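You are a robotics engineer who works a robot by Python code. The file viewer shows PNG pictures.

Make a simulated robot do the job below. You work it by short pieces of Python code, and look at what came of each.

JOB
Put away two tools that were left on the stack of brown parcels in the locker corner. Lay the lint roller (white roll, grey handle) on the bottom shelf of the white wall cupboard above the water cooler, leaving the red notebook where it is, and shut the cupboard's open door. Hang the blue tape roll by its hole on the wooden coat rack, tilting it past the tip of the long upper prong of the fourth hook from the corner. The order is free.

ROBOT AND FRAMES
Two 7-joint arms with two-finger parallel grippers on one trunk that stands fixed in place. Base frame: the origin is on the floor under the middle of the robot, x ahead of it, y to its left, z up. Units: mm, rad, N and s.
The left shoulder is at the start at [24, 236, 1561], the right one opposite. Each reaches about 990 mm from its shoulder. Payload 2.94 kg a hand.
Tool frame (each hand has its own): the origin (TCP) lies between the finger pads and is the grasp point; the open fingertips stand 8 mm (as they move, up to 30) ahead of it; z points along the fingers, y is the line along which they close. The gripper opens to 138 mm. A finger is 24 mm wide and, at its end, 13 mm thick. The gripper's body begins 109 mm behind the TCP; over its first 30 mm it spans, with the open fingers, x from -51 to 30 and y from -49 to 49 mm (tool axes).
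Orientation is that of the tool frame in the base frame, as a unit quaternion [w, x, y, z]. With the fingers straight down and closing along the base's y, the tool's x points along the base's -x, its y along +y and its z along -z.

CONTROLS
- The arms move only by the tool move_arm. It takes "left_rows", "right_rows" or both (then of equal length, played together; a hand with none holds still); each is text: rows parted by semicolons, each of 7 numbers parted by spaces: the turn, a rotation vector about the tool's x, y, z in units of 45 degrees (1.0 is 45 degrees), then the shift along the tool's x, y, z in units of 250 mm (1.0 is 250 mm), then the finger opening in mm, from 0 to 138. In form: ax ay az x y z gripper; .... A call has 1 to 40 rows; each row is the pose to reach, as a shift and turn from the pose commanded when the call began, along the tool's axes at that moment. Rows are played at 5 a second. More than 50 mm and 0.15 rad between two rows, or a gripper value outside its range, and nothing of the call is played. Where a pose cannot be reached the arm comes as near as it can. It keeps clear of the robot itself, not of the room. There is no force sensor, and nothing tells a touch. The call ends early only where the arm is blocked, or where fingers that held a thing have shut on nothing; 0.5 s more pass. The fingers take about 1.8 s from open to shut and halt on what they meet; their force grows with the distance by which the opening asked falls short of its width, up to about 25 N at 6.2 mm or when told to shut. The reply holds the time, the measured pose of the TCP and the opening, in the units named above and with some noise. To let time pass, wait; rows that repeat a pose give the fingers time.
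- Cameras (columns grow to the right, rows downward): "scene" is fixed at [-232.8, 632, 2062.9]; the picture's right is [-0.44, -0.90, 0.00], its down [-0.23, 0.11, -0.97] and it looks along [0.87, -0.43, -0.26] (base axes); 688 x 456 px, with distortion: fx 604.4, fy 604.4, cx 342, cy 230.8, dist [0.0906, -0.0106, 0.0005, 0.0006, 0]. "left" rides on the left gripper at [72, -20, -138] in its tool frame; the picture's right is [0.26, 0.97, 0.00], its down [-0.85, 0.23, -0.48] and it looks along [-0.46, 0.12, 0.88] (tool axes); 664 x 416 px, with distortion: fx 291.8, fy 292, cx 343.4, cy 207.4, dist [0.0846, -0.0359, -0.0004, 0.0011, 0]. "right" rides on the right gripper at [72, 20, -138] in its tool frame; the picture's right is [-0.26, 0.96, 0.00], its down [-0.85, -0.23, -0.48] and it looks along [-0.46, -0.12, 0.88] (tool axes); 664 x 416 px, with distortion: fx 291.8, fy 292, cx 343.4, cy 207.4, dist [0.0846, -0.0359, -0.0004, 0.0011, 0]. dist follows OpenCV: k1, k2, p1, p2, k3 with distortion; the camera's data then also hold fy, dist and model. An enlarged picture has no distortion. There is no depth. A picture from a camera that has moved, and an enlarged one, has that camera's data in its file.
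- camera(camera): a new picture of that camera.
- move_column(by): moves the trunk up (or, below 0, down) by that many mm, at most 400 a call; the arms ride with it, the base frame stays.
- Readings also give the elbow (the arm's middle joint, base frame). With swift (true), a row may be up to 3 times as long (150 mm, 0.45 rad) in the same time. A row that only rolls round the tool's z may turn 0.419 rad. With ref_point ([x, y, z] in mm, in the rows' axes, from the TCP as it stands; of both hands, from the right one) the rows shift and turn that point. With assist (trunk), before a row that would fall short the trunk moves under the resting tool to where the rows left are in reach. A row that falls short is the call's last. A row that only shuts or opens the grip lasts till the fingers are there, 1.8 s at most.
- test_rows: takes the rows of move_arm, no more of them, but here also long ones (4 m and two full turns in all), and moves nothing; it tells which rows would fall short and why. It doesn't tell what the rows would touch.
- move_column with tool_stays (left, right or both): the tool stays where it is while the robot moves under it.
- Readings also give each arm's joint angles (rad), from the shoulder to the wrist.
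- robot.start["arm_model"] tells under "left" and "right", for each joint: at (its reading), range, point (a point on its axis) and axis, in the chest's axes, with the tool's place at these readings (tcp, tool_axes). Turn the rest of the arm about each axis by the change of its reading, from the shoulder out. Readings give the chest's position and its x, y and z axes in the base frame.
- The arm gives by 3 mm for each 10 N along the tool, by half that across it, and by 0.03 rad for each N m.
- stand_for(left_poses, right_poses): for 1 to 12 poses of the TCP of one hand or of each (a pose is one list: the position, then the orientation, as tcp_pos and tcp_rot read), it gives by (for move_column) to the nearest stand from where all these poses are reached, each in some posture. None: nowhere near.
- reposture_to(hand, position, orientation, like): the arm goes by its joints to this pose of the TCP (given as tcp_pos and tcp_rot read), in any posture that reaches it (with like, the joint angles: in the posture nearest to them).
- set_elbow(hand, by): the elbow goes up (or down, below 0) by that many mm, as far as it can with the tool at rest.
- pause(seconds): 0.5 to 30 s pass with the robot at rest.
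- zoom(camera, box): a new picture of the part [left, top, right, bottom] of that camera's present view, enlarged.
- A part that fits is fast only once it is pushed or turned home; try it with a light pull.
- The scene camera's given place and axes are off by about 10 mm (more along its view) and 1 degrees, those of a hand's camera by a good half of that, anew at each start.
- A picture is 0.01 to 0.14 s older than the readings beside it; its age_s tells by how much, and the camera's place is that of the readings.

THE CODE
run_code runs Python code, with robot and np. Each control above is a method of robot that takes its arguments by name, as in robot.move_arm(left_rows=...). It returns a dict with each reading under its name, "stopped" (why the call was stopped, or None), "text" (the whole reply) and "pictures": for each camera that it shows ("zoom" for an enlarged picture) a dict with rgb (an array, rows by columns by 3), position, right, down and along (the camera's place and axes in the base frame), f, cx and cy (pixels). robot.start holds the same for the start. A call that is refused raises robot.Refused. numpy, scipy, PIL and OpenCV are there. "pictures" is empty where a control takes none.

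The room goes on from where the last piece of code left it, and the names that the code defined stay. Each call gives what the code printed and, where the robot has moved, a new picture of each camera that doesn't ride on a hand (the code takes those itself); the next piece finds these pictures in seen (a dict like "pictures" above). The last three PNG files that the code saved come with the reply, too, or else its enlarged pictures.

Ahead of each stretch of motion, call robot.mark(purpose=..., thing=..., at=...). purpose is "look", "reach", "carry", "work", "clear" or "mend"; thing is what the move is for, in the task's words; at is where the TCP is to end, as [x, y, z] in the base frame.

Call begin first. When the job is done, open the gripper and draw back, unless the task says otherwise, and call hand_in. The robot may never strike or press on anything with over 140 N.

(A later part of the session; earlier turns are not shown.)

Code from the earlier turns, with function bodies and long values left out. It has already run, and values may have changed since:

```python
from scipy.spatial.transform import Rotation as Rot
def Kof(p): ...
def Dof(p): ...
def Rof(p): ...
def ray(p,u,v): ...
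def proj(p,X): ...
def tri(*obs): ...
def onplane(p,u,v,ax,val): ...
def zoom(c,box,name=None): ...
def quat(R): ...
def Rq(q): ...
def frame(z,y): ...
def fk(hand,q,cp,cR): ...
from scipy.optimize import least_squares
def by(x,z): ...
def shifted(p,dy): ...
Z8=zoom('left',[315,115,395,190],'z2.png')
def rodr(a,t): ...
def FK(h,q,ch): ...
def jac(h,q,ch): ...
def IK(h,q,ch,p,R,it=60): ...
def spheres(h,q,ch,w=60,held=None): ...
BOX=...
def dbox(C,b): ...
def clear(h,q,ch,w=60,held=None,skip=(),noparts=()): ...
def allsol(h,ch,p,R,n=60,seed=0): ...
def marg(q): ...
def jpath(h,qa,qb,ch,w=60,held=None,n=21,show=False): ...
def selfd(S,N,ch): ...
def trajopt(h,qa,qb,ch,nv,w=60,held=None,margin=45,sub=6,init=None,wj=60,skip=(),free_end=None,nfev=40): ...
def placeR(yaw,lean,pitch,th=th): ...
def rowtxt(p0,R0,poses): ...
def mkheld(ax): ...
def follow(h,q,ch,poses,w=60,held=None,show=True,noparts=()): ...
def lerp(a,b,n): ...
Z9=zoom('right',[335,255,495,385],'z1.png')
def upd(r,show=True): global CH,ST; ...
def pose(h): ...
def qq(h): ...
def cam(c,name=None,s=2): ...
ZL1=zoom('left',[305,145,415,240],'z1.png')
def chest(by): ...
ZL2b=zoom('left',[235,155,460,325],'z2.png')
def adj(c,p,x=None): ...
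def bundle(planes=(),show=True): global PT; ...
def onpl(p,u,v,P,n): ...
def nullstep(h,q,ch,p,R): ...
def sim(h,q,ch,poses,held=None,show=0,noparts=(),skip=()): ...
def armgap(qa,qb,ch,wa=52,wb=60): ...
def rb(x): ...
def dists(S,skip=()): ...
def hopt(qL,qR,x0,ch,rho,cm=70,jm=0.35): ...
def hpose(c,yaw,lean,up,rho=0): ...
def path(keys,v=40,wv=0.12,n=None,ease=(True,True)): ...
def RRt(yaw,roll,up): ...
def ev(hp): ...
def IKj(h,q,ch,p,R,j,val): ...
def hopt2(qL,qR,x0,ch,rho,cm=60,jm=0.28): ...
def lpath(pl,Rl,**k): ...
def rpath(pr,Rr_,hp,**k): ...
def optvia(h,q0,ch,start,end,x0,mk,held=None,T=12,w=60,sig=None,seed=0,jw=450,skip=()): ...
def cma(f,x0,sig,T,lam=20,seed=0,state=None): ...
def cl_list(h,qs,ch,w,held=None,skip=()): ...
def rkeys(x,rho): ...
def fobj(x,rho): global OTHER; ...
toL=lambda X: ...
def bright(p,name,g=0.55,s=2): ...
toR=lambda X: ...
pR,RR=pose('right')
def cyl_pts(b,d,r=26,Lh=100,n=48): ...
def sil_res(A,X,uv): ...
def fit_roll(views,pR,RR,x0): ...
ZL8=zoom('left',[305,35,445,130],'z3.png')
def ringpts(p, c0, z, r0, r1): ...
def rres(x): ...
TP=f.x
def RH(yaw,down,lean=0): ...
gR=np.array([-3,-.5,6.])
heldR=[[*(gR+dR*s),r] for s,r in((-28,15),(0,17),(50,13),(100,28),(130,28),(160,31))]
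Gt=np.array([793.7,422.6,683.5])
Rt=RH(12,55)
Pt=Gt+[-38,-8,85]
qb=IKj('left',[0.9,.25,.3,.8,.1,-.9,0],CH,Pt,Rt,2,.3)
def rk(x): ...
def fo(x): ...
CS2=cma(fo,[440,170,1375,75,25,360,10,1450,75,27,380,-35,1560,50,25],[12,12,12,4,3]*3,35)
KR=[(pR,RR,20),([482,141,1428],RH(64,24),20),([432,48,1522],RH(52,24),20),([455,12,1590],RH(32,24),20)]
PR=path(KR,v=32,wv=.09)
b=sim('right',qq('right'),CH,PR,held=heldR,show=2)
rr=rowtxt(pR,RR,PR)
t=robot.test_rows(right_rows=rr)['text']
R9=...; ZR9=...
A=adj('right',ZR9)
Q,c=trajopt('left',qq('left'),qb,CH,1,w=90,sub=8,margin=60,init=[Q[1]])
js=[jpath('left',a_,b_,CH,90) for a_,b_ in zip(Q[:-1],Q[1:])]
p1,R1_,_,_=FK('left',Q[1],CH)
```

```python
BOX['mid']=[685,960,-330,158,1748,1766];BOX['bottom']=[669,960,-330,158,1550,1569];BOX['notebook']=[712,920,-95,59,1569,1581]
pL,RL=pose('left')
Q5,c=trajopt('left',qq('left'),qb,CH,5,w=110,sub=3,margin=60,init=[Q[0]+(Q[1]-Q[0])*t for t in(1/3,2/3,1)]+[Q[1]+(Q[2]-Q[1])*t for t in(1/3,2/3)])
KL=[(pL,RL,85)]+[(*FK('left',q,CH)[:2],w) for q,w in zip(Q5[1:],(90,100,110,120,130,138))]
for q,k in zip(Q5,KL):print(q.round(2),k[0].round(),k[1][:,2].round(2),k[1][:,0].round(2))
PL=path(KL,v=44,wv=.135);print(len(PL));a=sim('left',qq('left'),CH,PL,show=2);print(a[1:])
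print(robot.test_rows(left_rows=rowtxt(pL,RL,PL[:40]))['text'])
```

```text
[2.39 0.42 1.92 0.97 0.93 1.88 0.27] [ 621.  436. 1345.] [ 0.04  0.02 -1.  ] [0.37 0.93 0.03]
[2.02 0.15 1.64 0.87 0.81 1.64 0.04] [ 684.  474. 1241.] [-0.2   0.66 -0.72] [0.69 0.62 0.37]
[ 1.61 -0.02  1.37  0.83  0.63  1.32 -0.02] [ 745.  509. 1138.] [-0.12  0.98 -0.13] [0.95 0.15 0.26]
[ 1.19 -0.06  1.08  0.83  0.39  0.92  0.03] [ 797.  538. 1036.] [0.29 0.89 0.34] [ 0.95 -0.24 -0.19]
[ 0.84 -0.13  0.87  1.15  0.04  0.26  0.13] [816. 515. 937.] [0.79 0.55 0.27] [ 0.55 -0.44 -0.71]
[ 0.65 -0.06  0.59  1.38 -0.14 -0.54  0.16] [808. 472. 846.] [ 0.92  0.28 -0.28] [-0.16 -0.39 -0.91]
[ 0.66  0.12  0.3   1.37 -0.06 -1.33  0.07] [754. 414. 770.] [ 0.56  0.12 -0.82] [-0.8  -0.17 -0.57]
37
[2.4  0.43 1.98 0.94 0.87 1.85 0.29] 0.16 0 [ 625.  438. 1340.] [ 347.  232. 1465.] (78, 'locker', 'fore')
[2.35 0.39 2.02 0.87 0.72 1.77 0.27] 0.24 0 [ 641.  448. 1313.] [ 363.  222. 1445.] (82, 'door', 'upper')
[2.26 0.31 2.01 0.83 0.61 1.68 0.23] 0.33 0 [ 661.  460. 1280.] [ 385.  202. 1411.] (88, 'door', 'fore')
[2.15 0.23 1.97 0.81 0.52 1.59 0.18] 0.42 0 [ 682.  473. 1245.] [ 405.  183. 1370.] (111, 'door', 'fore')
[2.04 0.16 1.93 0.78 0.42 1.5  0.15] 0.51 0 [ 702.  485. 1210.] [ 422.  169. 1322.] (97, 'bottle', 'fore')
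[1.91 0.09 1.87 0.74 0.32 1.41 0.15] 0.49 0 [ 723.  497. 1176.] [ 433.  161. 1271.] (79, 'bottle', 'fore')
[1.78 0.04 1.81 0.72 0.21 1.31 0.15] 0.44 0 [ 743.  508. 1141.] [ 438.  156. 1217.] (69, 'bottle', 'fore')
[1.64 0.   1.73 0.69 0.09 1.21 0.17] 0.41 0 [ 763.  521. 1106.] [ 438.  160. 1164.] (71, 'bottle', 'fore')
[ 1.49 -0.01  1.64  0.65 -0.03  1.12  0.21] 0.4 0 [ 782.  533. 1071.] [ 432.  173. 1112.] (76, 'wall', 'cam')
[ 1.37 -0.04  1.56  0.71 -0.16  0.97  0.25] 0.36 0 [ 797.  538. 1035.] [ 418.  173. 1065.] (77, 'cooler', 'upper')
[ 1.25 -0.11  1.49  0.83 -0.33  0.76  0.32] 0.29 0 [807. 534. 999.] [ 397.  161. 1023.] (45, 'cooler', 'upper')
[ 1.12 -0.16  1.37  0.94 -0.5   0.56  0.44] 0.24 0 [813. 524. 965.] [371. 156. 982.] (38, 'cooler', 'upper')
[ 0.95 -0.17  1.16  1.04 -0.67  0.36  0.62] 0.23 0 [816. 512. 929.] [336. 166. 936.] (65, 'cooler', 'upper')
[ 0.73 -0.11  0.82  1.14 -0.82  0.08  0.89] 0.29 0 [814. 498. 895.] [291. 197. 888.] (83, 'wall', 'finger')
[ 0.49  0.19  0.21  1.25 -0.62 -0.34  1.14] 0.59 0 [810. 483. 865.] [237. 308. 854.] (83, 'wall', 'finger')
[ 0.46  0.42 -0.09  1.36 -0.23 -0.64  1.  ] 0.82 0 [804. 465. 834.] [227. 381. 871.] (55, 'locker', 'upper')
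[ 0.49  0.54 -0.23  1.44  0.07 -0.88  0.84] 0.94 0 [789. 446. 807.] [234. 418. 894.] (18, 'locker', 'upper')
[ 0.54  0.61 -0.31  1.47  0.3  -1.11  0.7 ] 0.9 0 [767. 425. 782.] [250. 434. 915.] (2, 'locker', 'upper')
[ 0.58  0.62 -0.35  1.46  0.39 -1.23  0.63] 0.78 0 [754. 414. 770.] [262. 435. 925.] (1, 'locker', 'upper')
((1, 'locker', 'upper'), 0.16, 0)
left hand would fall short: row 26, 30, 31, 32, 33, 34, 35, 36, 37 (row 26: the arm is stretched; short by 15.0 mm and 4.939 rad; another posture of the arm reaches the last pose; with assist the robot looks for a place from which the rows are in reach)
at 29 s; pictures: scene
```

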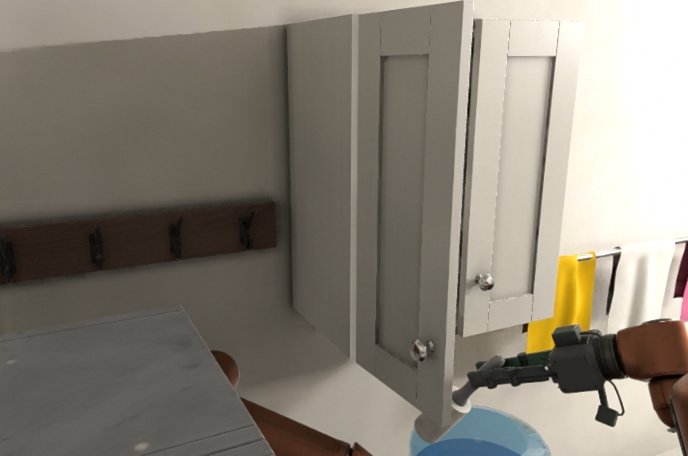

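```python
def rowtxt(p0,R0,poses):
    out=[];prev=np.zeros(3)
    for p,R,w in poses:
        rv=Rot.from_matrix(R0.T@R).as_rotvec();n=np.linalg.norm(rv)
        if n>1:
            alt=rv*(1-2*np.pi/n)
            if np.linalg.norm(alt-prev)<np.linalg.norm(rv-prev):rv=alt
        prev=rv;d=R0.T@(np.array(p)-p0)/250
        out.append(' '.join(f'{x:.5f}' for x in(*(rv/(np.pi/4)),*d))+f' {w:.1f}')
    return '; '.join(out)
print(robot.test_rows(left_rows=rowtxt(pL,RL,PL[:40]))['text'])
rvm=lambda v:Rot.from_rotvec(np.radians(v)).as_matrix()
KL0=KL
def lk(x):return [KL0[0]]+[(KL0[j][0]+x[6*i:6*i+3],rvm(x[6*i+3:6*i+6])@KL0[j][1],KL0[j][2]) for i,j in enumerate((2,4,5))]+[KL0[6]]
qalt=[IKj('left',qq('left'),CH,pL,RL,2,v) for v in(1.92,2.2)]
def fo(x):
    P=path(lk(x),v=70,wv=.2,ease=(0,0));cost=0;inf=[]
    for q in qalt:
        a=sim('left',q,CH,P);ey=FK('left',a[0][-1],CH)[2][3][1];st_=np.abs(np.diff(a[0],axis=0)).max()
        cost+=max(0,60-a[1][0])+a[3]+.2*abs(ey-270)+50*max(0,a[0][-1][5]+.5)+60*max(0,st_-.3)+100*max(0,.65-min(q_[3] for q_ in a[0]));inf.append((a[1:],round(ey),round(st_,2)))
    ln=np.linalg.norm(np.diff([pL]+[p[0] for p in P],axis=0),axis=1).sum();rl=sum(Rot.from_matrix(a[1].T@b[1]).magnitude() for a,b in zip([KL0[0]]+P[:-1],P))
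    return(cost+.1*ln+10*rl,inf,round(ln),round(rl,2))
CS3=cma(fo,np.zeros(18),[15,15,15,6,6,6]*3,80,lam=16);print(CS3[2][0],CS3[2][1].round())
PL=path(lk(CS3[2][1]),v=44,wv=.13);print(len(PL));a=sim('left',qq('left'),CH,PL,show=2);print(a[1:])
print(robot.test_rows(left_rows=rowtxt(pL,RL,PL[:40]))['text'])
```

```text
every row is in reach
(np.float64(130.4578170962475), [(((58, 'cooler', 'upper'), 0.18, 0), 264, np.float64(0.3)), (((66, 'cooler', 'upper'), 0.25, 0), 272, np.float64(0.39))], 706, 5.09) [-37.  40.   6.   1. -14.   9. -31.  28. -14.   5. -13. -10.  -2.  33.  -4.   9.   8.  12.]
42
[2.4  0.43 1.97 0.94 0.87 1.85 0.29] 0.16 0 [ 624.  440. 1340.] [ 347.  234. 1465.] (76, 'locker', 'fore')
[2.34 0.41 2.   0.86 0.72 1.78 0.3 ] 0.22 0 [ 636.  461. 1314.] [ 363.  231. 1445.] (87, 'door', 'upper')
[2.24 0.36 1.98 0.8  0.6  1.71 0.29] 0.3 0 [ 649.  485. 1284.] [ 386.  220. 1412.] (102, 'door', 'upper')
[2.13 0.29 1.93 0.78 0.51 1.61 0.29] 0.39 0 [ 663.  508. 1252.] [ 408.  205. 1370.] (123, 'door', 'fore')
[2.01 0.21 1.88 0.78 0.41 1.51 0.3 ] 0.5 0 [ 678.  529. 1217.] [ 426.  191. 1321.] (114, 'bottle', 'upper')
[1.88 0.14 1.83 0.78 0.32 1.4  0.33] 0.54 0 [ 694.  544. 1179.] [ 438.  180. 1265.] (98, 'bottle', 'upper')
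[1.74 0.06 1.77 0.78 0.22 1.3  0.38] 0.46 0 [ 712.  550. 1133.] [ 441.  168. 1205.] (87, 'bottle', 'upper')
[ 1.59 -0.01  1.7   0.78  0.1   1.22  0.44] 0.39 0 [ 727.  549. 1094.] [ 436.  162. 1146.] (82, 'bottle', 'fore')
[ 1.45 -0.05  1.61  0.76 -0.02  1.15  0.5 ] 0.35 0 [ 739.  549. 1061.] [ 425.  164. 1092.] (84, 'bottle', 'fore')
[ 1.3  -0.06  1.51  0.74 -0.16  1.1   0.57] 0.34 0 [ 749.  548. 1032.] [ 409.  174. 1042.] (64, 'cooler', 'upper')
[ 1.16 -0.05  1.4   0.73 -0.3   1.05  0.64] 0.35 0 [ 759.  547. 1004.] [389. 190. 998.] (65, 'cooler', 'upper')
[ 1.03 -0.03  1.28  0.72 -0.44  0.99  0.72] 0.37 0 [768. 546. 977.] [367. 211. 961.] (88, 'cooler', 'upper')
[ 0.91  0.    1.17  0.74 -0.58  0.9   0.8 ] 0.4 0 [777. 545. 947.] [342. 231. 930.] (94, 'parcels', 'wrist')
[ 0.8   0.    1.07  0.83 -0.74  0.72  0.91] 0.4 0 [787. 542. 914.] [316. 238. 904.] (92, 'locker', 'wrist')
[ 0.76 -0.06  1.01  0.98 -0.89  0.45  0.92] 0.35 0 [795. 536. 893.] [302. 220. 893.] (88, 'locker', 'wrist')
[ 0.74 -0.1   0.94  1.09 -1.03  0.17  0.92] 0.3 0 [800. 528. 878.] [294. 205. 889.] (93, 'wall', 'finger')
[ 0.65 -0.03  0.65  1.14 -1.04 -0.21  1.  ] 0.37 0 [804. 518. 863.] [277. 228. 874.] (80, 'wall', 'finger')
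[ 0.64  0.05  0.41  1.19 -0.75 -0.6   0.78] 0.45 0 [806. 504. 842.] [280. 252. 875.] (74, 'wall', 'finger')
[ 0.65  0.07  0.34  1.27 -0.46 -0.88  0.49] 0.48 0 [796. 479. 816.] [285. 258. 879.] (88, 'wall', 'finger')
[ 0.65  0.09  0.31  1.34 -0.25 -1.11  0.25] 0.49 0 [776. 448. 793.] [285. 264. 879.] (107, 'parcels', 'finger')
[ 0.66  0.11  0.31  1.37 -0.09 -1.29  0.09] 0.51 0 [758. 420. 774.] [288. 270. 882.] (87, 'parcels', 'finger')
[ 0.66  0.12  0.31  1.37 -0.06 -1.33  0.06] 0.52 0 [754. 414. 770.] [290. 271. 883.] (84, 'parcels', 'finger')
((61, 'cooler', 'upper'), 0.16, 0)
every row is in reach
at 29 s; pictures: scene
```

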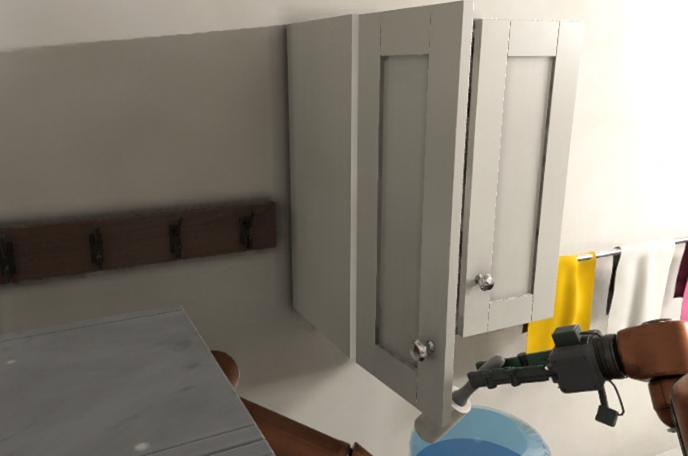

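```python
PLfull=PL;KA=[KL0[0]]+[PLfull[i] for i in(5,10,15,20,24,28)]
PA=path(KA,v=44,wv=.14);a=sim('left',qq('left'),CH,PA);print(len(PA),a[1:],a[0][-1].round(2))
lr=rowtxt(pL,RL,PA);t=robot.test_rows(left_rows=lr)['text'];print(t)
if t.startswith('every') and a[1][0]>45:
    robot.mark(purpose='reach',thing='blue tape roll',at=Gt.round().tolist())
    upd(robot.move_arm(left_rows=lr))
    L10=cam('left','l.png');print(clear('left',qq('left'),CH));print(proj(adj('left',L10),[[926,828,1750],[926,410,1750]]))
```

```text
28 ((62, 'cooler', 'upper'), 0.16, 0) [ 0.76 -0.05  1.    0.99 -0.88  0.45  0.92]
every row is in reach
time: 35.2
left_tcp_pos: [795.0, 536.9, 892.9]
left_tcp_rot: [0.788, -0.283, 0.543, -0.06]
left_width: 121.3
left_joint angles: [0.691, -0.023, 0.831, 1.03, -0.623, 0.363, 0.794]
left_elbow: [287.4, 233.0, 881.6]
right_tcp_pos: [456.6, 11.9, 1588.5]
right_tcp_rot: [0.524, -0.232, 0.805, 0.151]
right_width: 29.9
right_joint angles: [2.644, 1.159, -1.258, 1.883, 1.768, -1.222, 1.037]
right_elbow: [211.5, -418.4, 1511.7]
left joints allow a turn about the tool's z of: [4.014, -3.665]
trunk travel left (down, up): [-351.0, 384.0]
chest position: [29.7, -0.0, 1179.7]
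chest axes: [[0.9964, 0.0, -0.0852], [0.0, 1.0, -0.0001], [0.0852, 0.0001, 0.9964]]
stopped: None
(86, 'locker', 'wrist')
[[202.27563151 343.7465661 ]
 [ -8.30448043 332.90986854]]
at 35 s; pictures: scene, l.png
```

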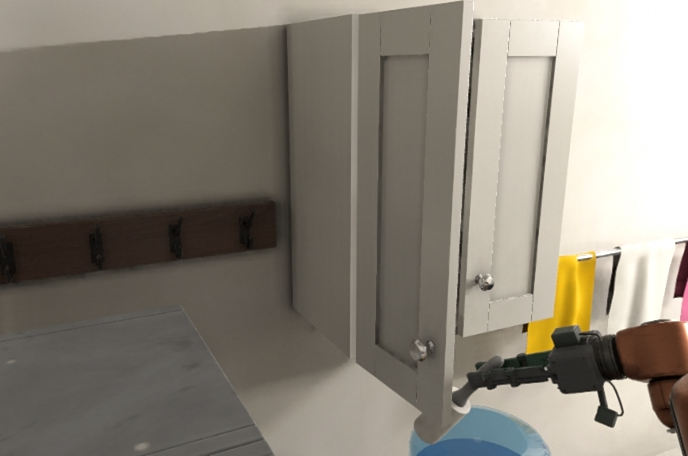

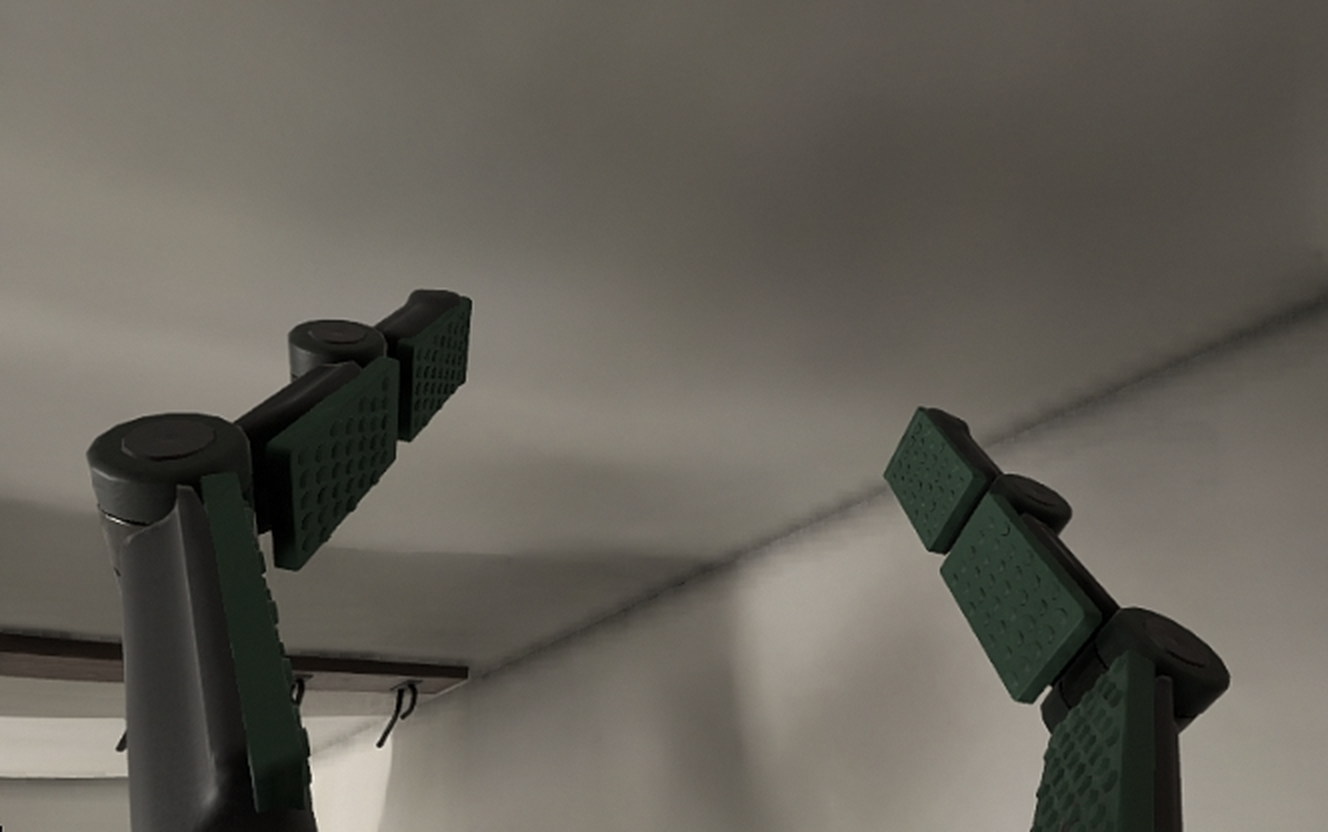

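```python
ST10=ST;ZL10=zoom('left',[130,310,260,390]);bright(ZL10,'z1.png',s=1)
VW=[adj('left',z) for z in(ZL8,ZL2b,ZL1,Z8)];f=least_squares(rres,TP,loss='soft_l1');TP=f.x;print(TP.round(1))
Gt=np.array([TP[0]+1,TP[1],683.0])
pL,RL=pose('left')
KB=[(pL,RL,122),PLfull[33],(PLfull[38][0],PLfull[38][1],138),(Gt+[-12,-1,52],Rt,138),(Gt,Rt,138)]
PB=path(KB,v=30,wv=.13);a=sim('left',qq('left'),CH,PB,show=2,noparts=['finger']);print(len(PB),a[1:])
lr=rowtxt(pL,RL,PB);t=robot.test_rows(left_rows=lr)['text'];print(t)
if t.startswith('every') and a[1][0]>45:
    upd(robot.move_arm(left_rows=lr))
    L11=cam('left');bright(L11,'l.png',g=.7);print(clear('left',qq('left'),CH))
```

```text
[793.8 422.5 683.1  41.2]
[ 0.71 -0.03  0.85  1.03 -0.64  0.33  0.76] 0.37 0 [797. 537. 891.] [289. 229. 882.] (91, 'locker', 'wrist')
[ 0.75 -0.1   0.9   1.1  -0.73  0.13  0.62] 0.31 0 [802. 532. 881.] [298. 203. 892.] (108, 'locker', 'wrist')
[ 0.81 -0.15  0.94  1.16 -0.87 -0.11  0.53] 0.25 0 [805. 521. 865.] [308. 178. 905.] (94, 'cooler', 'upper')
[ 0.72 -0.08  0.64  1.24 -0.68 -0.53  0.48] 0.32 0 [802. 502. 843.] [293. 206. 887.] (122, 'cooler', 'fore')
[ 0.69 -0.04  0.52  1.34 -0.46 -0.86  0.26] 0.36 0 [786. 475. 821.] [289. 219. 883.] (131, 'cooler', 'fore')
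[ 0.72 -0.01  0.49  1.32 -0.33 -1.09  0.1 ] 0.4 0 [776. 446. 790.] [300. 228. 890.] (136, 'cooler', 'fore')
[ 0.77  0.06  0.49  1.17 -0.17 -1.18 -0.04] 0.46 0 [782. 422. 742.] [319. 247. 905.] (130, 'parcels', 'cam')
[ 0.78  0.08  0.48  0.99 -0.16 -1.03 -0.02] 0.49 0 [792. 422. 693.] [323. 255. 910.] (82, 'parcels', 'cam')
[ 0.79  0.09  0.48  0.94 -0.16 -1.   -0.01] 0.49 0 [795. 422. 683.] [325. 258. 912.] (72, 'parcels', 'cam')
16 ((72, 'parcels', 'cam'), 0.25, 0)
every row is in reach
time: 38.7
left_tcp_pos: [794.9, 423.3, 685.2]
left_tcp_rot: [0.298, -0.099, 0.949, 0.032]
left_width: 137.4
left_joint angles: [0.798, 0.077, 0.517, 0.953, -0.178, -1.005, -0.038]
left_elbow: [329.4, 253.4, 916.1]
right_tcp_pos: [456.8, 11.7, 1588.5]
right_tcp_rot: [0.524, -0.231, 0.806, 0.15]
right_width: 29.9
right_joint angles: [2.644, 1.161, -1.258, 1.885, 1.768, -1.222, 1.037]
right_elbow: [211.5, -418.4, 1511.7]
left joints allow a turn about the tool's z of: [5.411, -3.491]
trunk travel left (down, up): [-351.0, 384.0]
chest position: [29.7, -0.0, 1179.9]
chest axes: [[0.9964, 0.0, -0.0852], [0.0, 1.0, 0.0], [0.0852, 0.0, 0.9964]]
stopped: None
(0, 'parcels', 'finger')
at 39 s; pictures: scene, z1.png, l.png
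```

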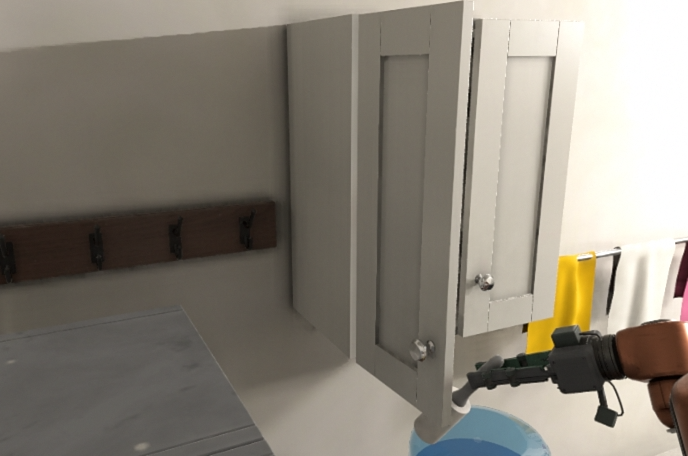

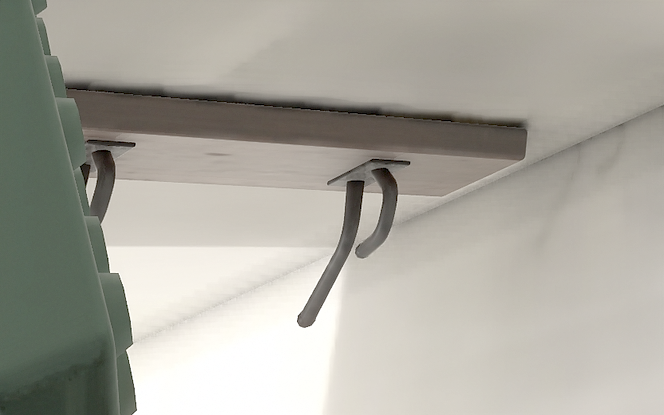

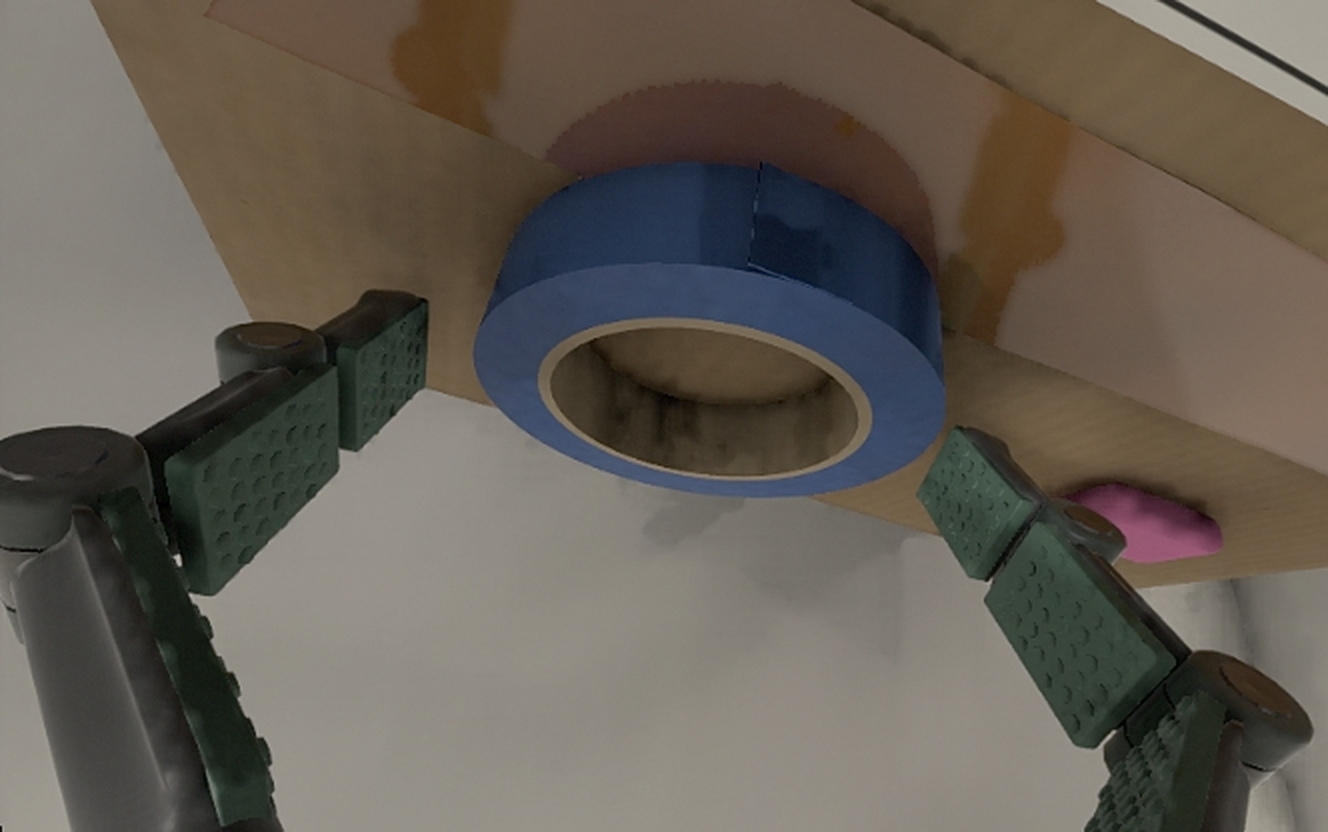

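```python
ST11=ST;pL,RL=pose('left');A=adj('left',L11);toT=lambda X:(RL.T@(np.array(X)-pL)).round(1)
e=ringpts(A,TP,683,30,52);print(len(e))
f=least_squares(lambda x:[np.linalg.norm(onpl(A,u_,v_,np.array([0,0,x[2]]),np.array([0,0,1.]))[:2]-x[:2])-41.2 for u_,v_ in e],TP[:3]);print(f.x.round(1),f.fun.std(),toT(f.x))
top=onplane(A,750/2,266/2,2,f.x[2]);print(top,onpl(A,762/2,163/2,top,np.array([1,0.1,0])))
for s,uv in((-1,[(427,299),(425,379),(354,344),(354,451)]),(1,[(957,427),(918,493),(1037,506),(980,581)])):
    print([toT(onpl(A,u/2,v/2,pL+RL[:,1]*s*69,RL[:,1])) for u,v in uv])
```

```text
60
[792.8 424.2 686.7] 0.08217899613571157 [ 0.7  1.3 -2.3]
[737.6 407.8 686.7] [737.61362487 407.66375135 662.4407882 ]
[array([ 11.7, -69. ,   5.2]), array([-10.4, -69. ,   6.1]), array([ 14.1, -69. , -29.5]), array([ -9.6, -69. , -30.1])]
[array([11.5, 69. ,  3.9]), array([-11.4,  69. ,   4.8]), array([ 14. ,  69. , -33.1]), array([ -9. ,  69. , -31.6])]
at 39 s; pictures: none, as the robot has not moved
```

```python
g=pL+[-1.5,1,-2.5]
upd(robot.move_arm(left_rows=rowtxt(pL,RL,[(g,RL,128),(g,RL,102)])));ST12=ST
L12=cam('left');bright(L12,'l0.png',g=.7)
ch=chest(-170);pL,RL=pose('left')
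a=sim('left',qq('left'),ch,[(pL+[0,0,170],RL,113)],show=1)
a=sim('left',a[0][-1],ch,path([(pL+[0,0,170],RL,113),([800,420,1330],RH(6,25),113),([780,410,1795],RH(0,0),113)],v=44),show=5)
a=sim('left',a[0][-1],ch,path([([780,410,1795],RH(0,0),113),([830,410,1795],RH(0,0),113),([870,410,1750],RH(0,-10),113),([897,410,1726],RH(0,-33),113)]),show=2)
if 105<ST['left_width']<118:
    robot.mark(purpose='carry',thing='blue tape roll',at=[780,410,1795])
    upd(robot.move_column(by=170))
    L13=cam('left');bright(L13,'l.png',g=.7);R13=cam('right');bright(R13,'r.png',g=.7)
```

```text
time: 39.8
left_tcp_pos: [794.0, 423.3, 682.7]
left_tcp_rot: [0.298, -0.099, 0.949, 0.032]
left_width: 111.5
left_joint angles: [0.794, 0.077, 0.517, 0.953, -0.176, -1.0, -0.04]
left_elbow: [325.2, 255.3, 911.3]
right_tcp_pos: [456.5, 11.6, 1588.6]
right_tcp_rot: [0.524, -0.231, 0.806, 0.15]
right_width: 29.9
right_joint angles: [2.644, 1.161, -1.258, 1.885, 1.768, -1.222, 1.037]
right_elbow: [211.5, -418.4, 1511.7]
left joints allow a turn about the tool's z of: [5.411, -3.491]
trunk travel left (down, up): [-351.0, 384.0]
chest position: [29.5, -0.1, 1180.0]
chest axes: [[0.9964, -0.0001, -0.0849], [0.0001, 1.0, 0.0], [0.0849, 0.0, 0.9964]]
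stopped: None
[ 0.82  0.12  0.5   0.7  -0.19 -0.89  0.01] 0.52 0 [794. 423. 853.] [ 327.  265. 1120.] (117, 'wall', 'finger')
[ 0.81  0.1   0.51  0.78 -0.19 -0.92 -0.01] 0.51 0 [795. 423. 868.] [ 323.  261. 1115.] (116, 'wall', 'finger')
[ 0.8   0.03  0.52  1.34 -0.15 -1.21 -0.15] 0.44 0 [ 799.  422. 1068.] [ 318.  237. 1109.] (113, 'wall', 'finger')
[ 0.98  0.1   0.51  1.55 -0.09 -1.39 -0.19] 0.5 0 [ 800.  421. 1281.] [ 360.  243. 1166.] (113, 'wall', 'finger')
[ 1.25  0.23  0.5   1.51 -0.03 -1.46 -0.19] 0.55 0 [ 797.  417. 1495.] [ 405.  261. 1274.] (98, 'locker', 'wrist')
[ 1.59  0.39  0.47  1.25  0.04 -1.38 -0.18] 0.62 0 [ 786.  412. 1708.] [ 412.  279. 1420.] (78, 'locker', 'wrist')
[ 1.76  0.47  0.43  1.05  0.08 -1.29 -0.18] 0.72 0 [ 780.  410. 1795.] [ 396.  285. 1489.] (72, 'locker', 'wrist')
[ 1.77  0.48  0.43  0.99  0.08 -1.24 -0.18] 0.76 0 [ 792.  410. 1795.] [ 394.  286. 1495.] (80, 'locker', 'wrist')
[ 1.8   0.5   0.4   0.75  0.11 -1.   -0.19] 0.72 0 [ 848.  410. 1782.] [ 390.  290. 1507.] (52, 'rack', 'finger')
[ 1.61  0.42  0.46  0.91  0.18 -0.75 -0.27] 0.82 0 [ 878.  410. 1742.] [ 410.  284. 1430.] (22, 'rack', 'finger')
[ 1.52  0.4   0.45  0.9   0.37 -0.46 -0.42] 0.8 0 [ 894.  410. 1728.] [ 414.  288. 1393.] (7, 'rack', 'finger')
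[ 1.47  0.42  0.38  0.89  0.57 -0.31 -0.53] 0.82 0 [ 897.  410. 1726.] [ 413.  299. 1380.] (5, 'rack', 'finger')
time: 42.6
left_tcp_pos: [793.4, 424.5, 852.2]
left_tcp_rot: [0.297, -0.099, 0.949, 0.032]
left_width: 111.5
left_joint angles: [0.764, 0.171, 0.302, 0.787, -0.059, -0.929, 0.098]
left_elbow: [318.0, 281.5, 1102.4]
right_tcp_pos: [456.4, 12.9, 1758.3]
right_tcp_rot: [0.525, -0.232, 0.805, 0.149]
right_width: 29.9
right_joint angles: [2.169, 0.948, -0.719, 1.848, 1.499, -1.555, 1.026]
right_elbow: [289.6, -383.1, 1625.0]
trunk travel left (down, up): [-521.0, 214.0]
chest position: [5.8, -0.2, 1349.3]
chest axes: [[0.9999, 0.0, -0.0152], [0.0, 1.0, -0.0001], [0.0152, 0.0001, 0.9999]]
stopped: None
at 43 s; pictures: scene, l0.png, l.png, r.png
```

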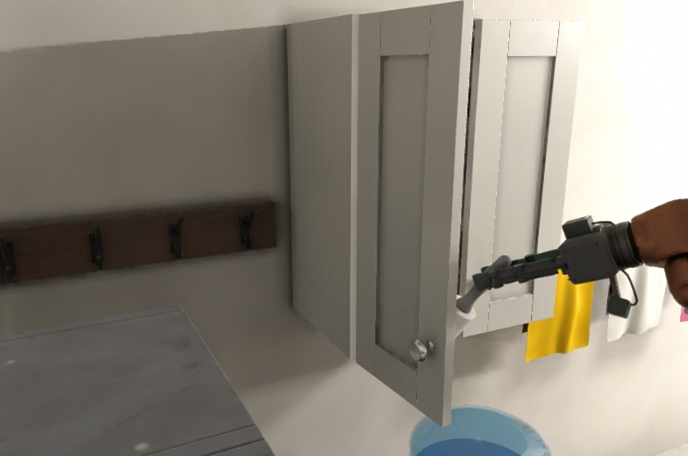

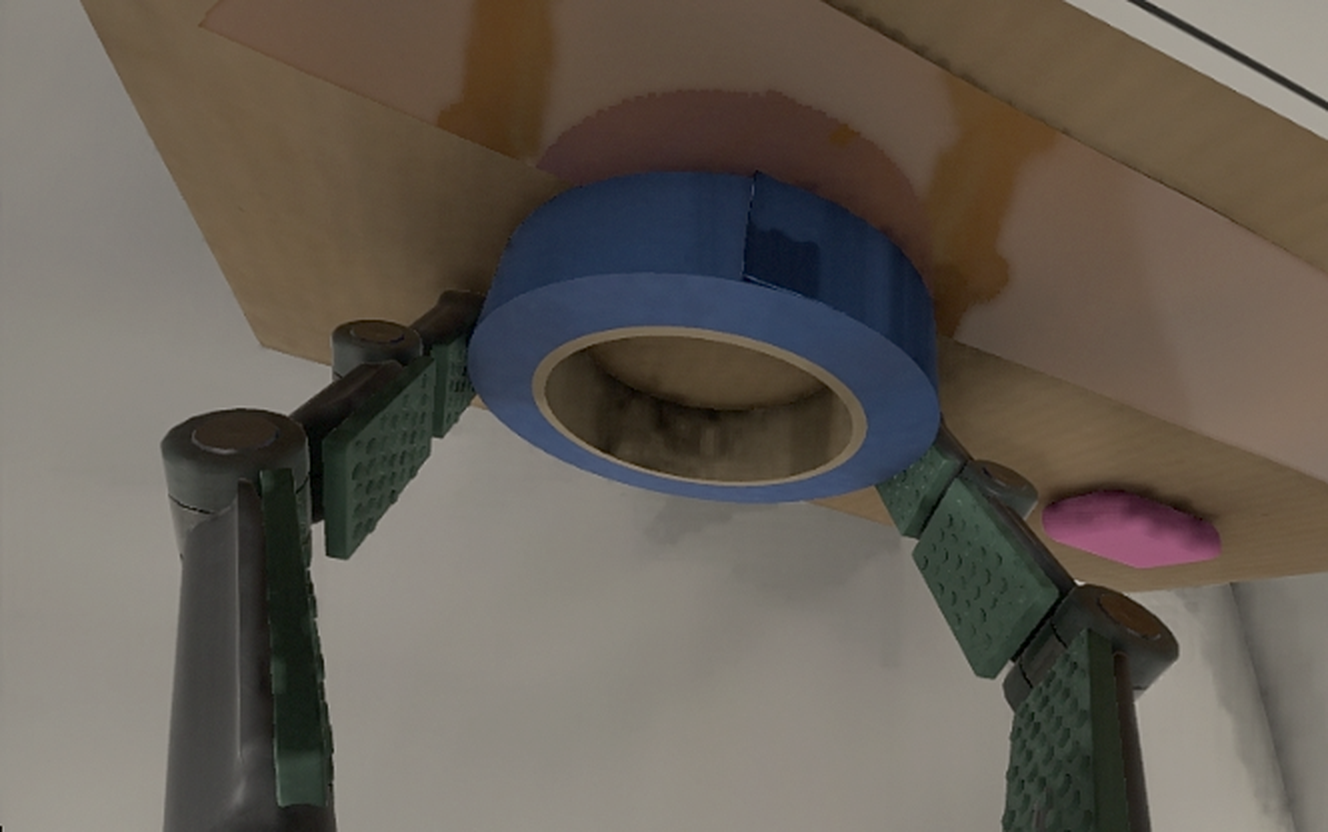

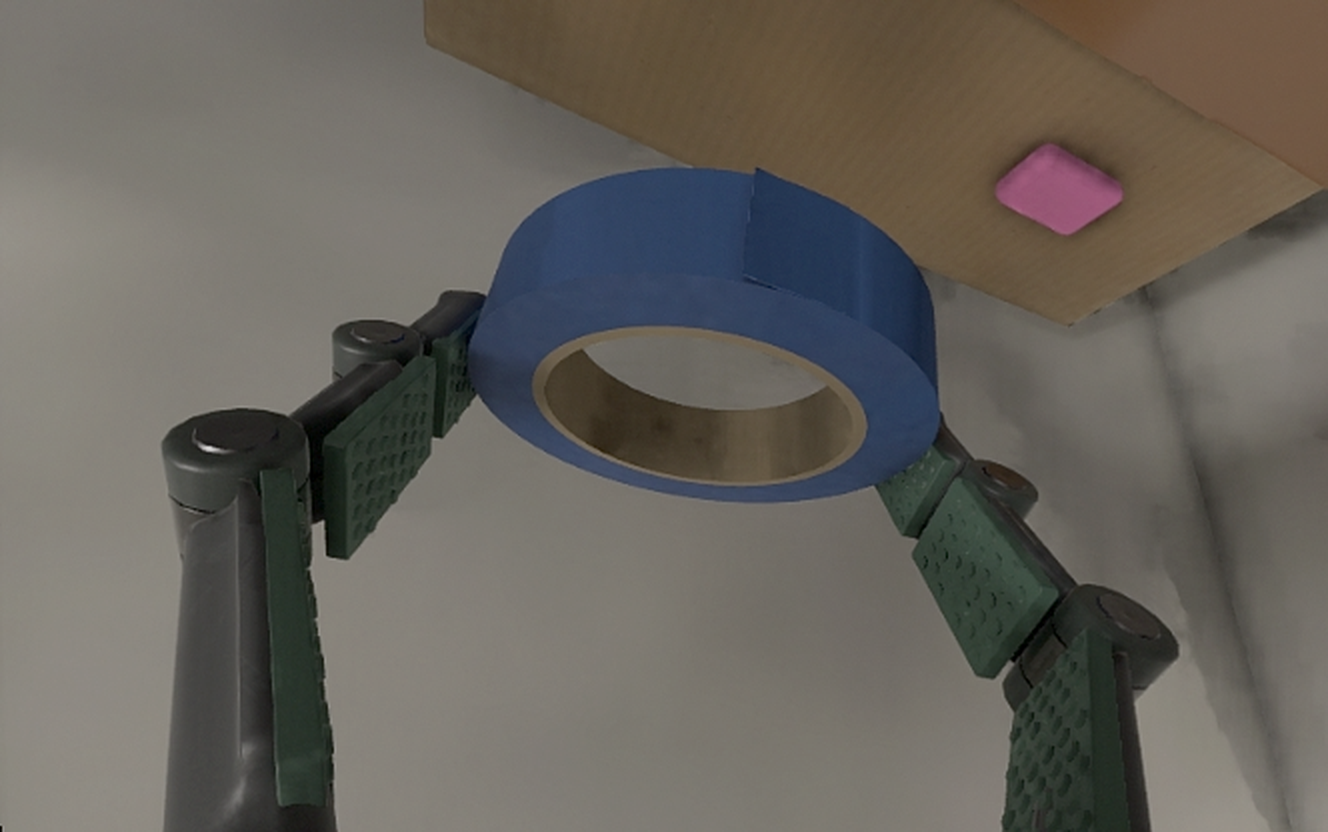

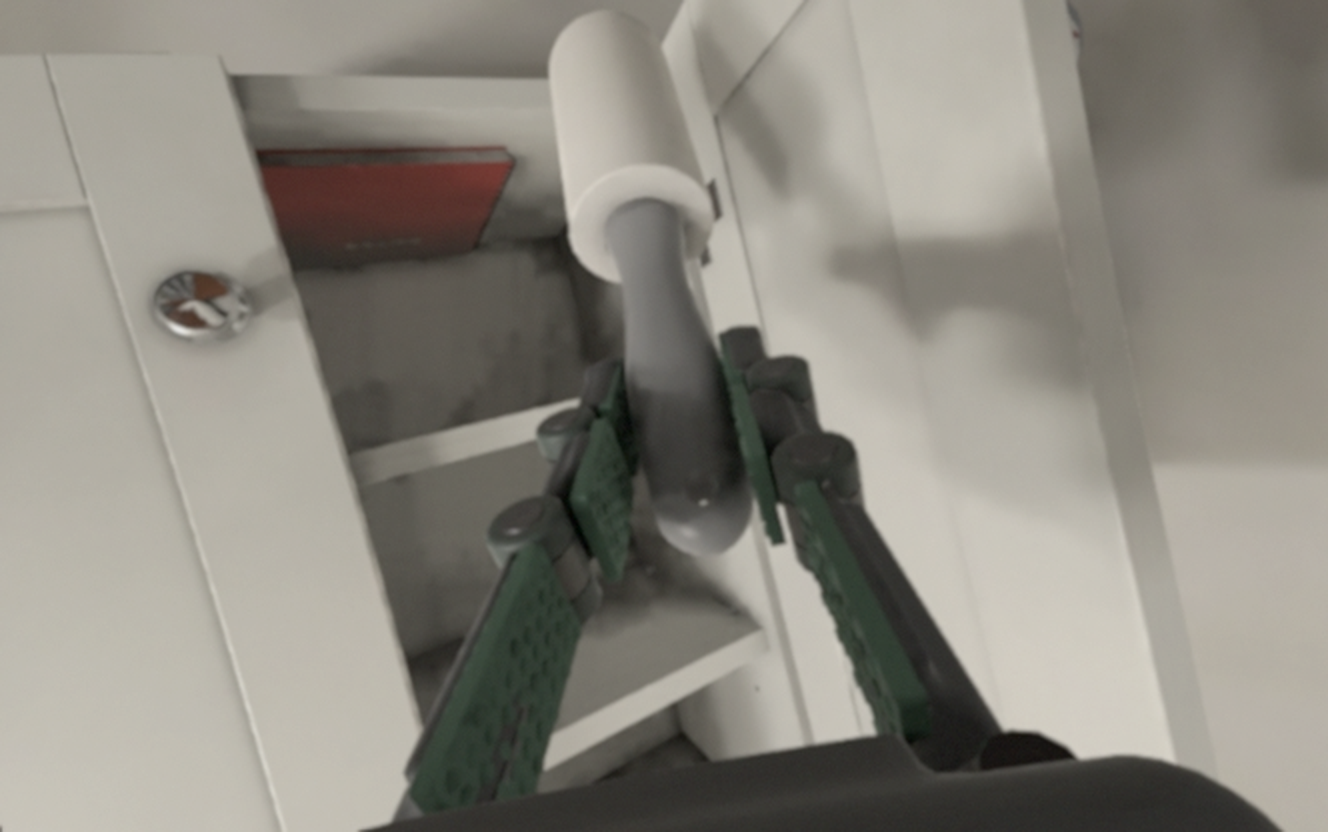

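```python
ST13=ST;ZR13=zoom('right',[100,20,330,160]);bright(ZR13,'z1.png',g=.6)
pL,RL=pose('left');pR,RR=pose('right')
ZS=1569.
def rollpose(xc,yc,phi,psi,alpha,lift=0,w=20):
    f,s=np.radians([phi,psi]);h=np.array([np.cos(s),np.sin(s),0]);z=np.array([0,0,1.])
    R=RH(psi,alpha);g=np.array([xc,yc,ZS+lift])+26*(np.sin(f)*h+np.cos(f)*z)-180*(np.cos(f)*h-np.sin(f)*z)-180*LAT*R[:,1]
    return(g-R@gR,R,w)
LAT=-.044
A0=rollpose(728,97,50.5,14,20,9)
PA=path([(pR,RR,20),A0],v=30,wv=.08)
PB=path([A0,rollpose(727,97,38,14,19,2),rollpose(728,97,22,14,16),rollpose(748,97,8,13,13)],v=14,wv=.05)
PR=PA+PB;b=sim('right',qq('right'),CH,PR,show=1,noparts=['finger'])
PC=path([PR[-1],rollpose(912,103,1.7,8.5,12)],v=25);sim('right',b[0][-1],CH,PC,show=1,noparts=['finger'])
print([clear('right',q,CH,30,noparts=['finger','body','cam'])[::2] for q in sim('right',b[0][-1],CH,PC)[0]])
PL=path([(pL,RL,102),([800,420,1330],RH(6,25),102),([778,410,1795],RH(0,0),102)],v=45);a=sim('left',qq('left'),CH,PL);print(len(PL),len(PR),a[1:])
```

```text
[ 2.17  0.93 -0.74  1.84  1.48 -1.55  1.03] 0.45 0 [ 465.   16. 1757.] [ 294. -376. 1626.] (117, 'door', 'body')
[ 2.17  0.91 -0.77  1.81  1.43 -1.54  1.04] 0.46 0 [ 482.   23. 1755.] [ 299. -367. 1626.] (103, 'door', 'body')
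[ 2.17  0.87 -0.82  1.78  1.37 -1.53  1.06] 0.47 0 [ 506.   32. 1751.] [ 306. -353. 1625.] (84, 'door', 'body')
[ 2.17  0.83 -0.87  1.74  1.3  -1.52  1.07] 0.48 0 [ 530.   42. 1747.] [ 313. -339. 1625.] (68, 'door', 'body')
[ 2.17  0.79 -0.91  1.68  1.25 -1.51  1.09] 0.5 0 [ 554.   52. 1744.] [ 319. -323. 1624.] (56, 'door', 'body')
[ 2.18  0.74 -0.96  1.62  1.19 -1.5   1.1 ] 0.51 0 [ 578.   61. 1740.] [ 324. -307. 1622.] (43, 'door', 'body')
[ 2.18  0.69 -1.    1.56  1.14 -1.48  1.11] 0.52 0 [ 603.   71. 1736.] [ 329. -289. 1621.] (31, 'door', 'body')
[ 2.18  0.66 -1.03  1.5   1.11 -1.47  1.12] 0.54 0 [ 619.   77. 1734.] [ 332. -275. 1620.] (22, 'door', 'body')
[ 2.19  0.64 -1.04  1.47  1.09 -1.46  1.12] 0.54 0 [ 628.   81. 1733.] [ 334. -268. 1619.] (18, 'door', 'body')
[ 2.18  0.65 -1.04  1.5   1.09 -1.47  1.13] 0.54 0 [ 624.   80. 1730.] [ 334. -271. 1618.] (18, 'door', 'body')
[ 2.17  0.66 -1.04  1.54  1.09 -1.48  1.16] 0.52 0 [ 617.   78. 1723.] [ 335. -278. 1616.] (20, 'door', 'body')
[ 2.16  0.68 -1.03  1.61  1.08 -1.5   1.2 ] 0.51 0 [ 607.   76. 1714.] [ 336. -287. 1613.] (21, 'door', 'body')
[ 2.14  0.7  -1.03  1.68  1.06 -1.51  1.24] 0.49 0 [ 598.   74. 1704.] [ 338. -295. 1609.] (23, 'door', 'body')
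[ 2.13  0.72 -1.03  1.74  1.05 -1.53  1.27] 0.48 0 [ 589.   71. 1694.] [ 339. -303. 1606.] (24, 'door', 'body')
[ 2.11  0.74 -1.03  1.8   1.04 -1.54  1.31] 0.47 0 [ 580.   69. 1684.] [ 340. -310. 1602.] (26, 'door', 'body')
[ 2.1   0.76 -1.03  1.87  1.01 -1.55  1.35] 0.46 0 [ 571.   67. 1673.] [ 341. -318. 1598.] (27, 'door', 'body')
[ 2.08  0.77 -1.04  1.92  0.98 -1.56  1.39] 0.45 0 [ 567.   66. 1660.] [ 344. -324. 1592.] (28, 'door', 'body')
[ 2.05  0.77 -1.06  1.97  0.94 -1.56  1.43] 0.45 0 [ 567.   65. 1646.] [ 348. -328. 1585.] (29, 'door', 'body')
[ 2.03  0.77 -1.08  2.    0.89 -1.56  1.46] 0.45 0 [ 568.   65. 1633.] [ 351. -330. 1578.] (29, 'door', 'body')
[ 2.02  0.77 -1.09  2.03  0.86 -1.57  1.49] 0.44 0 [ 569.   64. 1623.] [ 354. -332. 1573.] (28, 'door', 'body')
[ 2.01  0.77 -1.1   2.04  0.85 -1.57  1.5 ] 0.44 0 [ 570.   64. 1618.] [ 356. -332. 1570.] (28, 'door', 'body')
[ 2.01  0.77 -1.11  2.02  0.83 -1.56  1.49] 0.45 0 [ 577.   65. 1617.] [ 357. -330. 1568.] (27, 'door', 'body')
[ 2.    0.76 -1.12  1.98  0.81 -1.53  1.48] 0.47 0 [ 593.   67. 1615.] [ 361. -327. 1564.] (26, 'door', 'body')
[ 1.99  0.74 -1.15  1.92  0.78 -1.5   1.47] 0.51 0 [ 615.   70. 1613.] [ 365. -321. 1559.] (24, 'door', 'body')
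[ 1.98  0.71 -1.17  1.86  0.76 -1.46  1.45] 0.54 0 [ 637.   73. 1610.] [ 370. -314. 1554.] (21, 'door', 'body')
[ 1.97  0.69 -1.19  1.8   0.73 -1.43  1.44] 0.58 0 [ 659.   76. 1607.] [ 374. -306. 1549.] (19, 'door', 'body')
[ 1.96  0.66 -1.21  1.73  0.71 -1.39  1.42] 0.62 0 [ 682.   78. 1604.] [ 378. -298. 1545.] (17, 'door', 'body')
[ 1.96  0.64 -1.22  1.65  0.7  -1.35  1.41] 0.66 0 [ 704.   81. 1602.] [ 381. -289. 1540.] (15, 'door', 'body')
[ 1.95  0.62 -1.24  1.6   0.68 -1.32  1.39] 0.68 0 [ 719.   83. 1600.] [ 384. -281. 1537.] (13, 'door', 'body')
[ 1.95  0.6  -1.24  1.57  0.68 -1.31  1.39] 0.7 0 [ 727.   84. 1599.] [ 385. -278. 1536.] (12, 'door', 'body')
[(63, 'wrist'), (57, 'wrist'), (51, 'wrist'), (48, 'wrist'), (45, 'wrist'), (41, 'wrist'), (37, 'wrist'), (34, 'fore'), (33, 'fore')]
23 21 ((70, 'locker', 'wrist'), 0.53, 0)
at 43 s; pictures: z1.png
```

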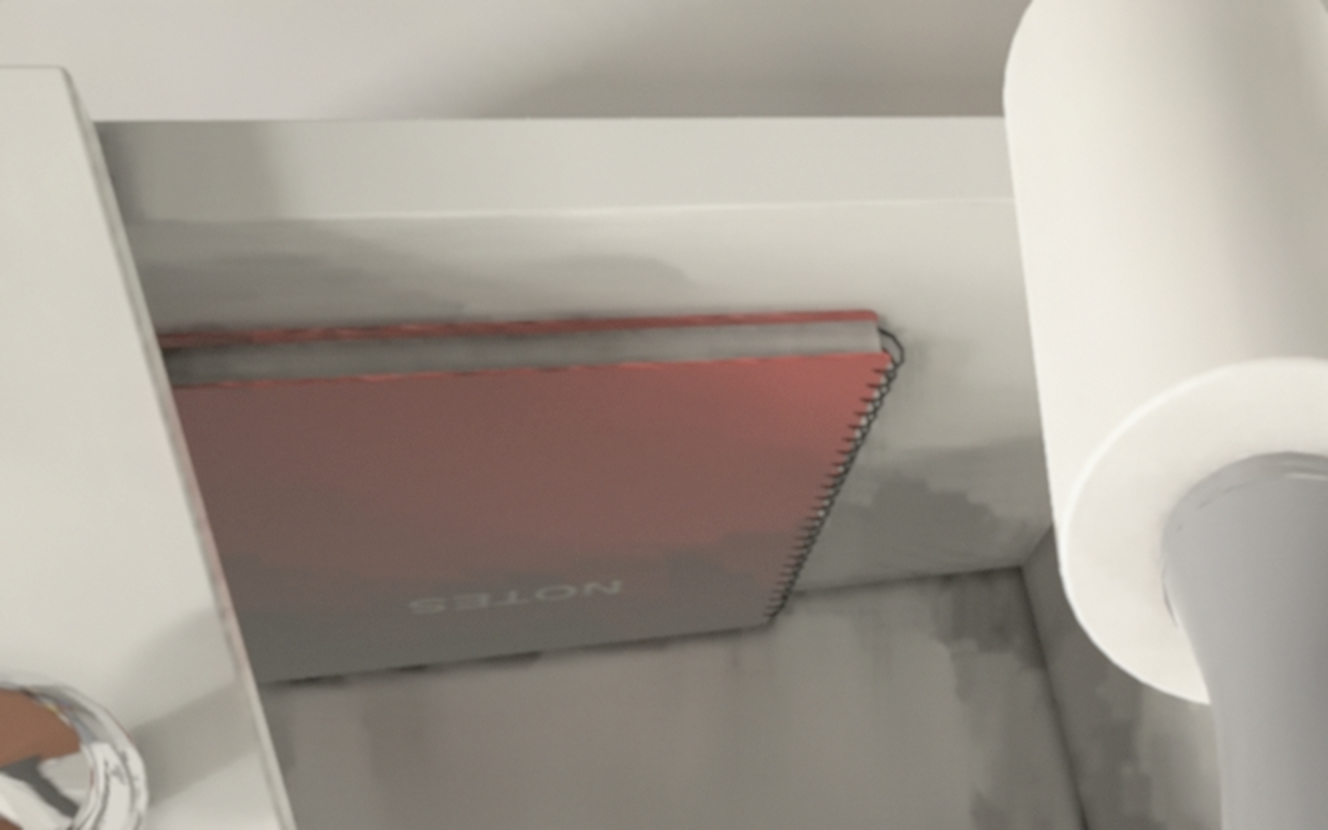

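```python
A=adj('right',ZR13);A9=adj('right',Z9)
print('nb corner',tri((A,888/2,353/2),(A9,359,145)),'spiral',onplane(A,904/2,352/2,2,1576),onplane(A,785/2,606/2,2,1576),'back corner',tri((A,1021/2,567/2),(A9,522,335)),'front',onplane(A,900/2,200/2,0,670))
A0=rollpose(728,98,50.5,16,20,9)
PA=path([(pR,RR,20),A0],v=28,wv=.08)
KB=[A0,rollpose(727,98,38,16,19,2),rollpose(728,98,22,16,16),rollpose(750,99,8,15,13)]
PB=path(KB,v=14,wv=.05,n=len(PL)-len(PA));PR=PA+PB
b=sim('right',qq('right'),CH,PR,noparts=['finger']);print(b[1:],min(armgap(x_,y_,CH)[0] for x_,y_ in zip(a[0],b[0])))
lr,rr=rowtxt(pL,RL,PL),rowtxt(pR,RR,PR);t=robot.test_rows(left_rows=lr,right_rows=rr)['text'];print(t)
if t.startswith('every'):
    robot.mark(purpose='carry',thing='lint roller',at=rollpose(912,103,1.7,9.5,12)[0].round().tolist())
    upd(robot.move_arm(left_rows=lr,right_rows=rr));print(PR[-1][0])
    L14=cam('left');bright(L14,'l.png',g=.6);R14=cam('right');bright(R14,'r.png',g=.6)
```

```text
nb corner (array([ 714.3,   56.2, 1579.1]), [0.1, 0.1]) spiral [ 721.8   61.9 1576. ] [ 918.9   55.7 1576. ] back corner (array([ 926.8,  139.8, 1570.8]), [1.3, 1.3]) front [ 670.    54.7 1566.4]
((25, 'door', 'body'), 0.46, 0) 190
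every row is in reach
time: 47.8
left_tcp_pos: [773.5, 409.8, 1793.4]
left_tcp_rot: [0.709, 0.002, 0.705, -0.001]
left_width: 111.5
left_joint angles: [1.703, 0.545, 0.295, 1.14, 0.201, -1.323, -0.079]
left_elbow: [402.6, 312.4, 1470.3]
right_tcp_pos: [572.6, 60.8, 1619.5]
right_tcp_rot: [0.617, -0.101, 0.776, 0.083]
right_width: 29.7
right_joint angles: [1.974, 0.792, -1.066, 2.046, 0.838, -1.534, 1.463]
right_elbow: [359.4, -342.2, 1560.3]
left joints allow a turn about the tool's z of: [3.491, -3.665]
right joints allow a turn about the tool's z of: [2.793, -5.061]
trunk travel left (down, up): [-521.0, 214.0]
chest position: [5.6, -0.1, 1349.8]
chest axes: [[0.9999, 0.0, -0.015], [0.0, 1.0, -0.0002], [0.015, 0.0002, 0.9999]]
stopped: None
[ 572.84248303   60.24781183 1618.22472409]
at 48 s; pictures: scene, l.png, r.png
```

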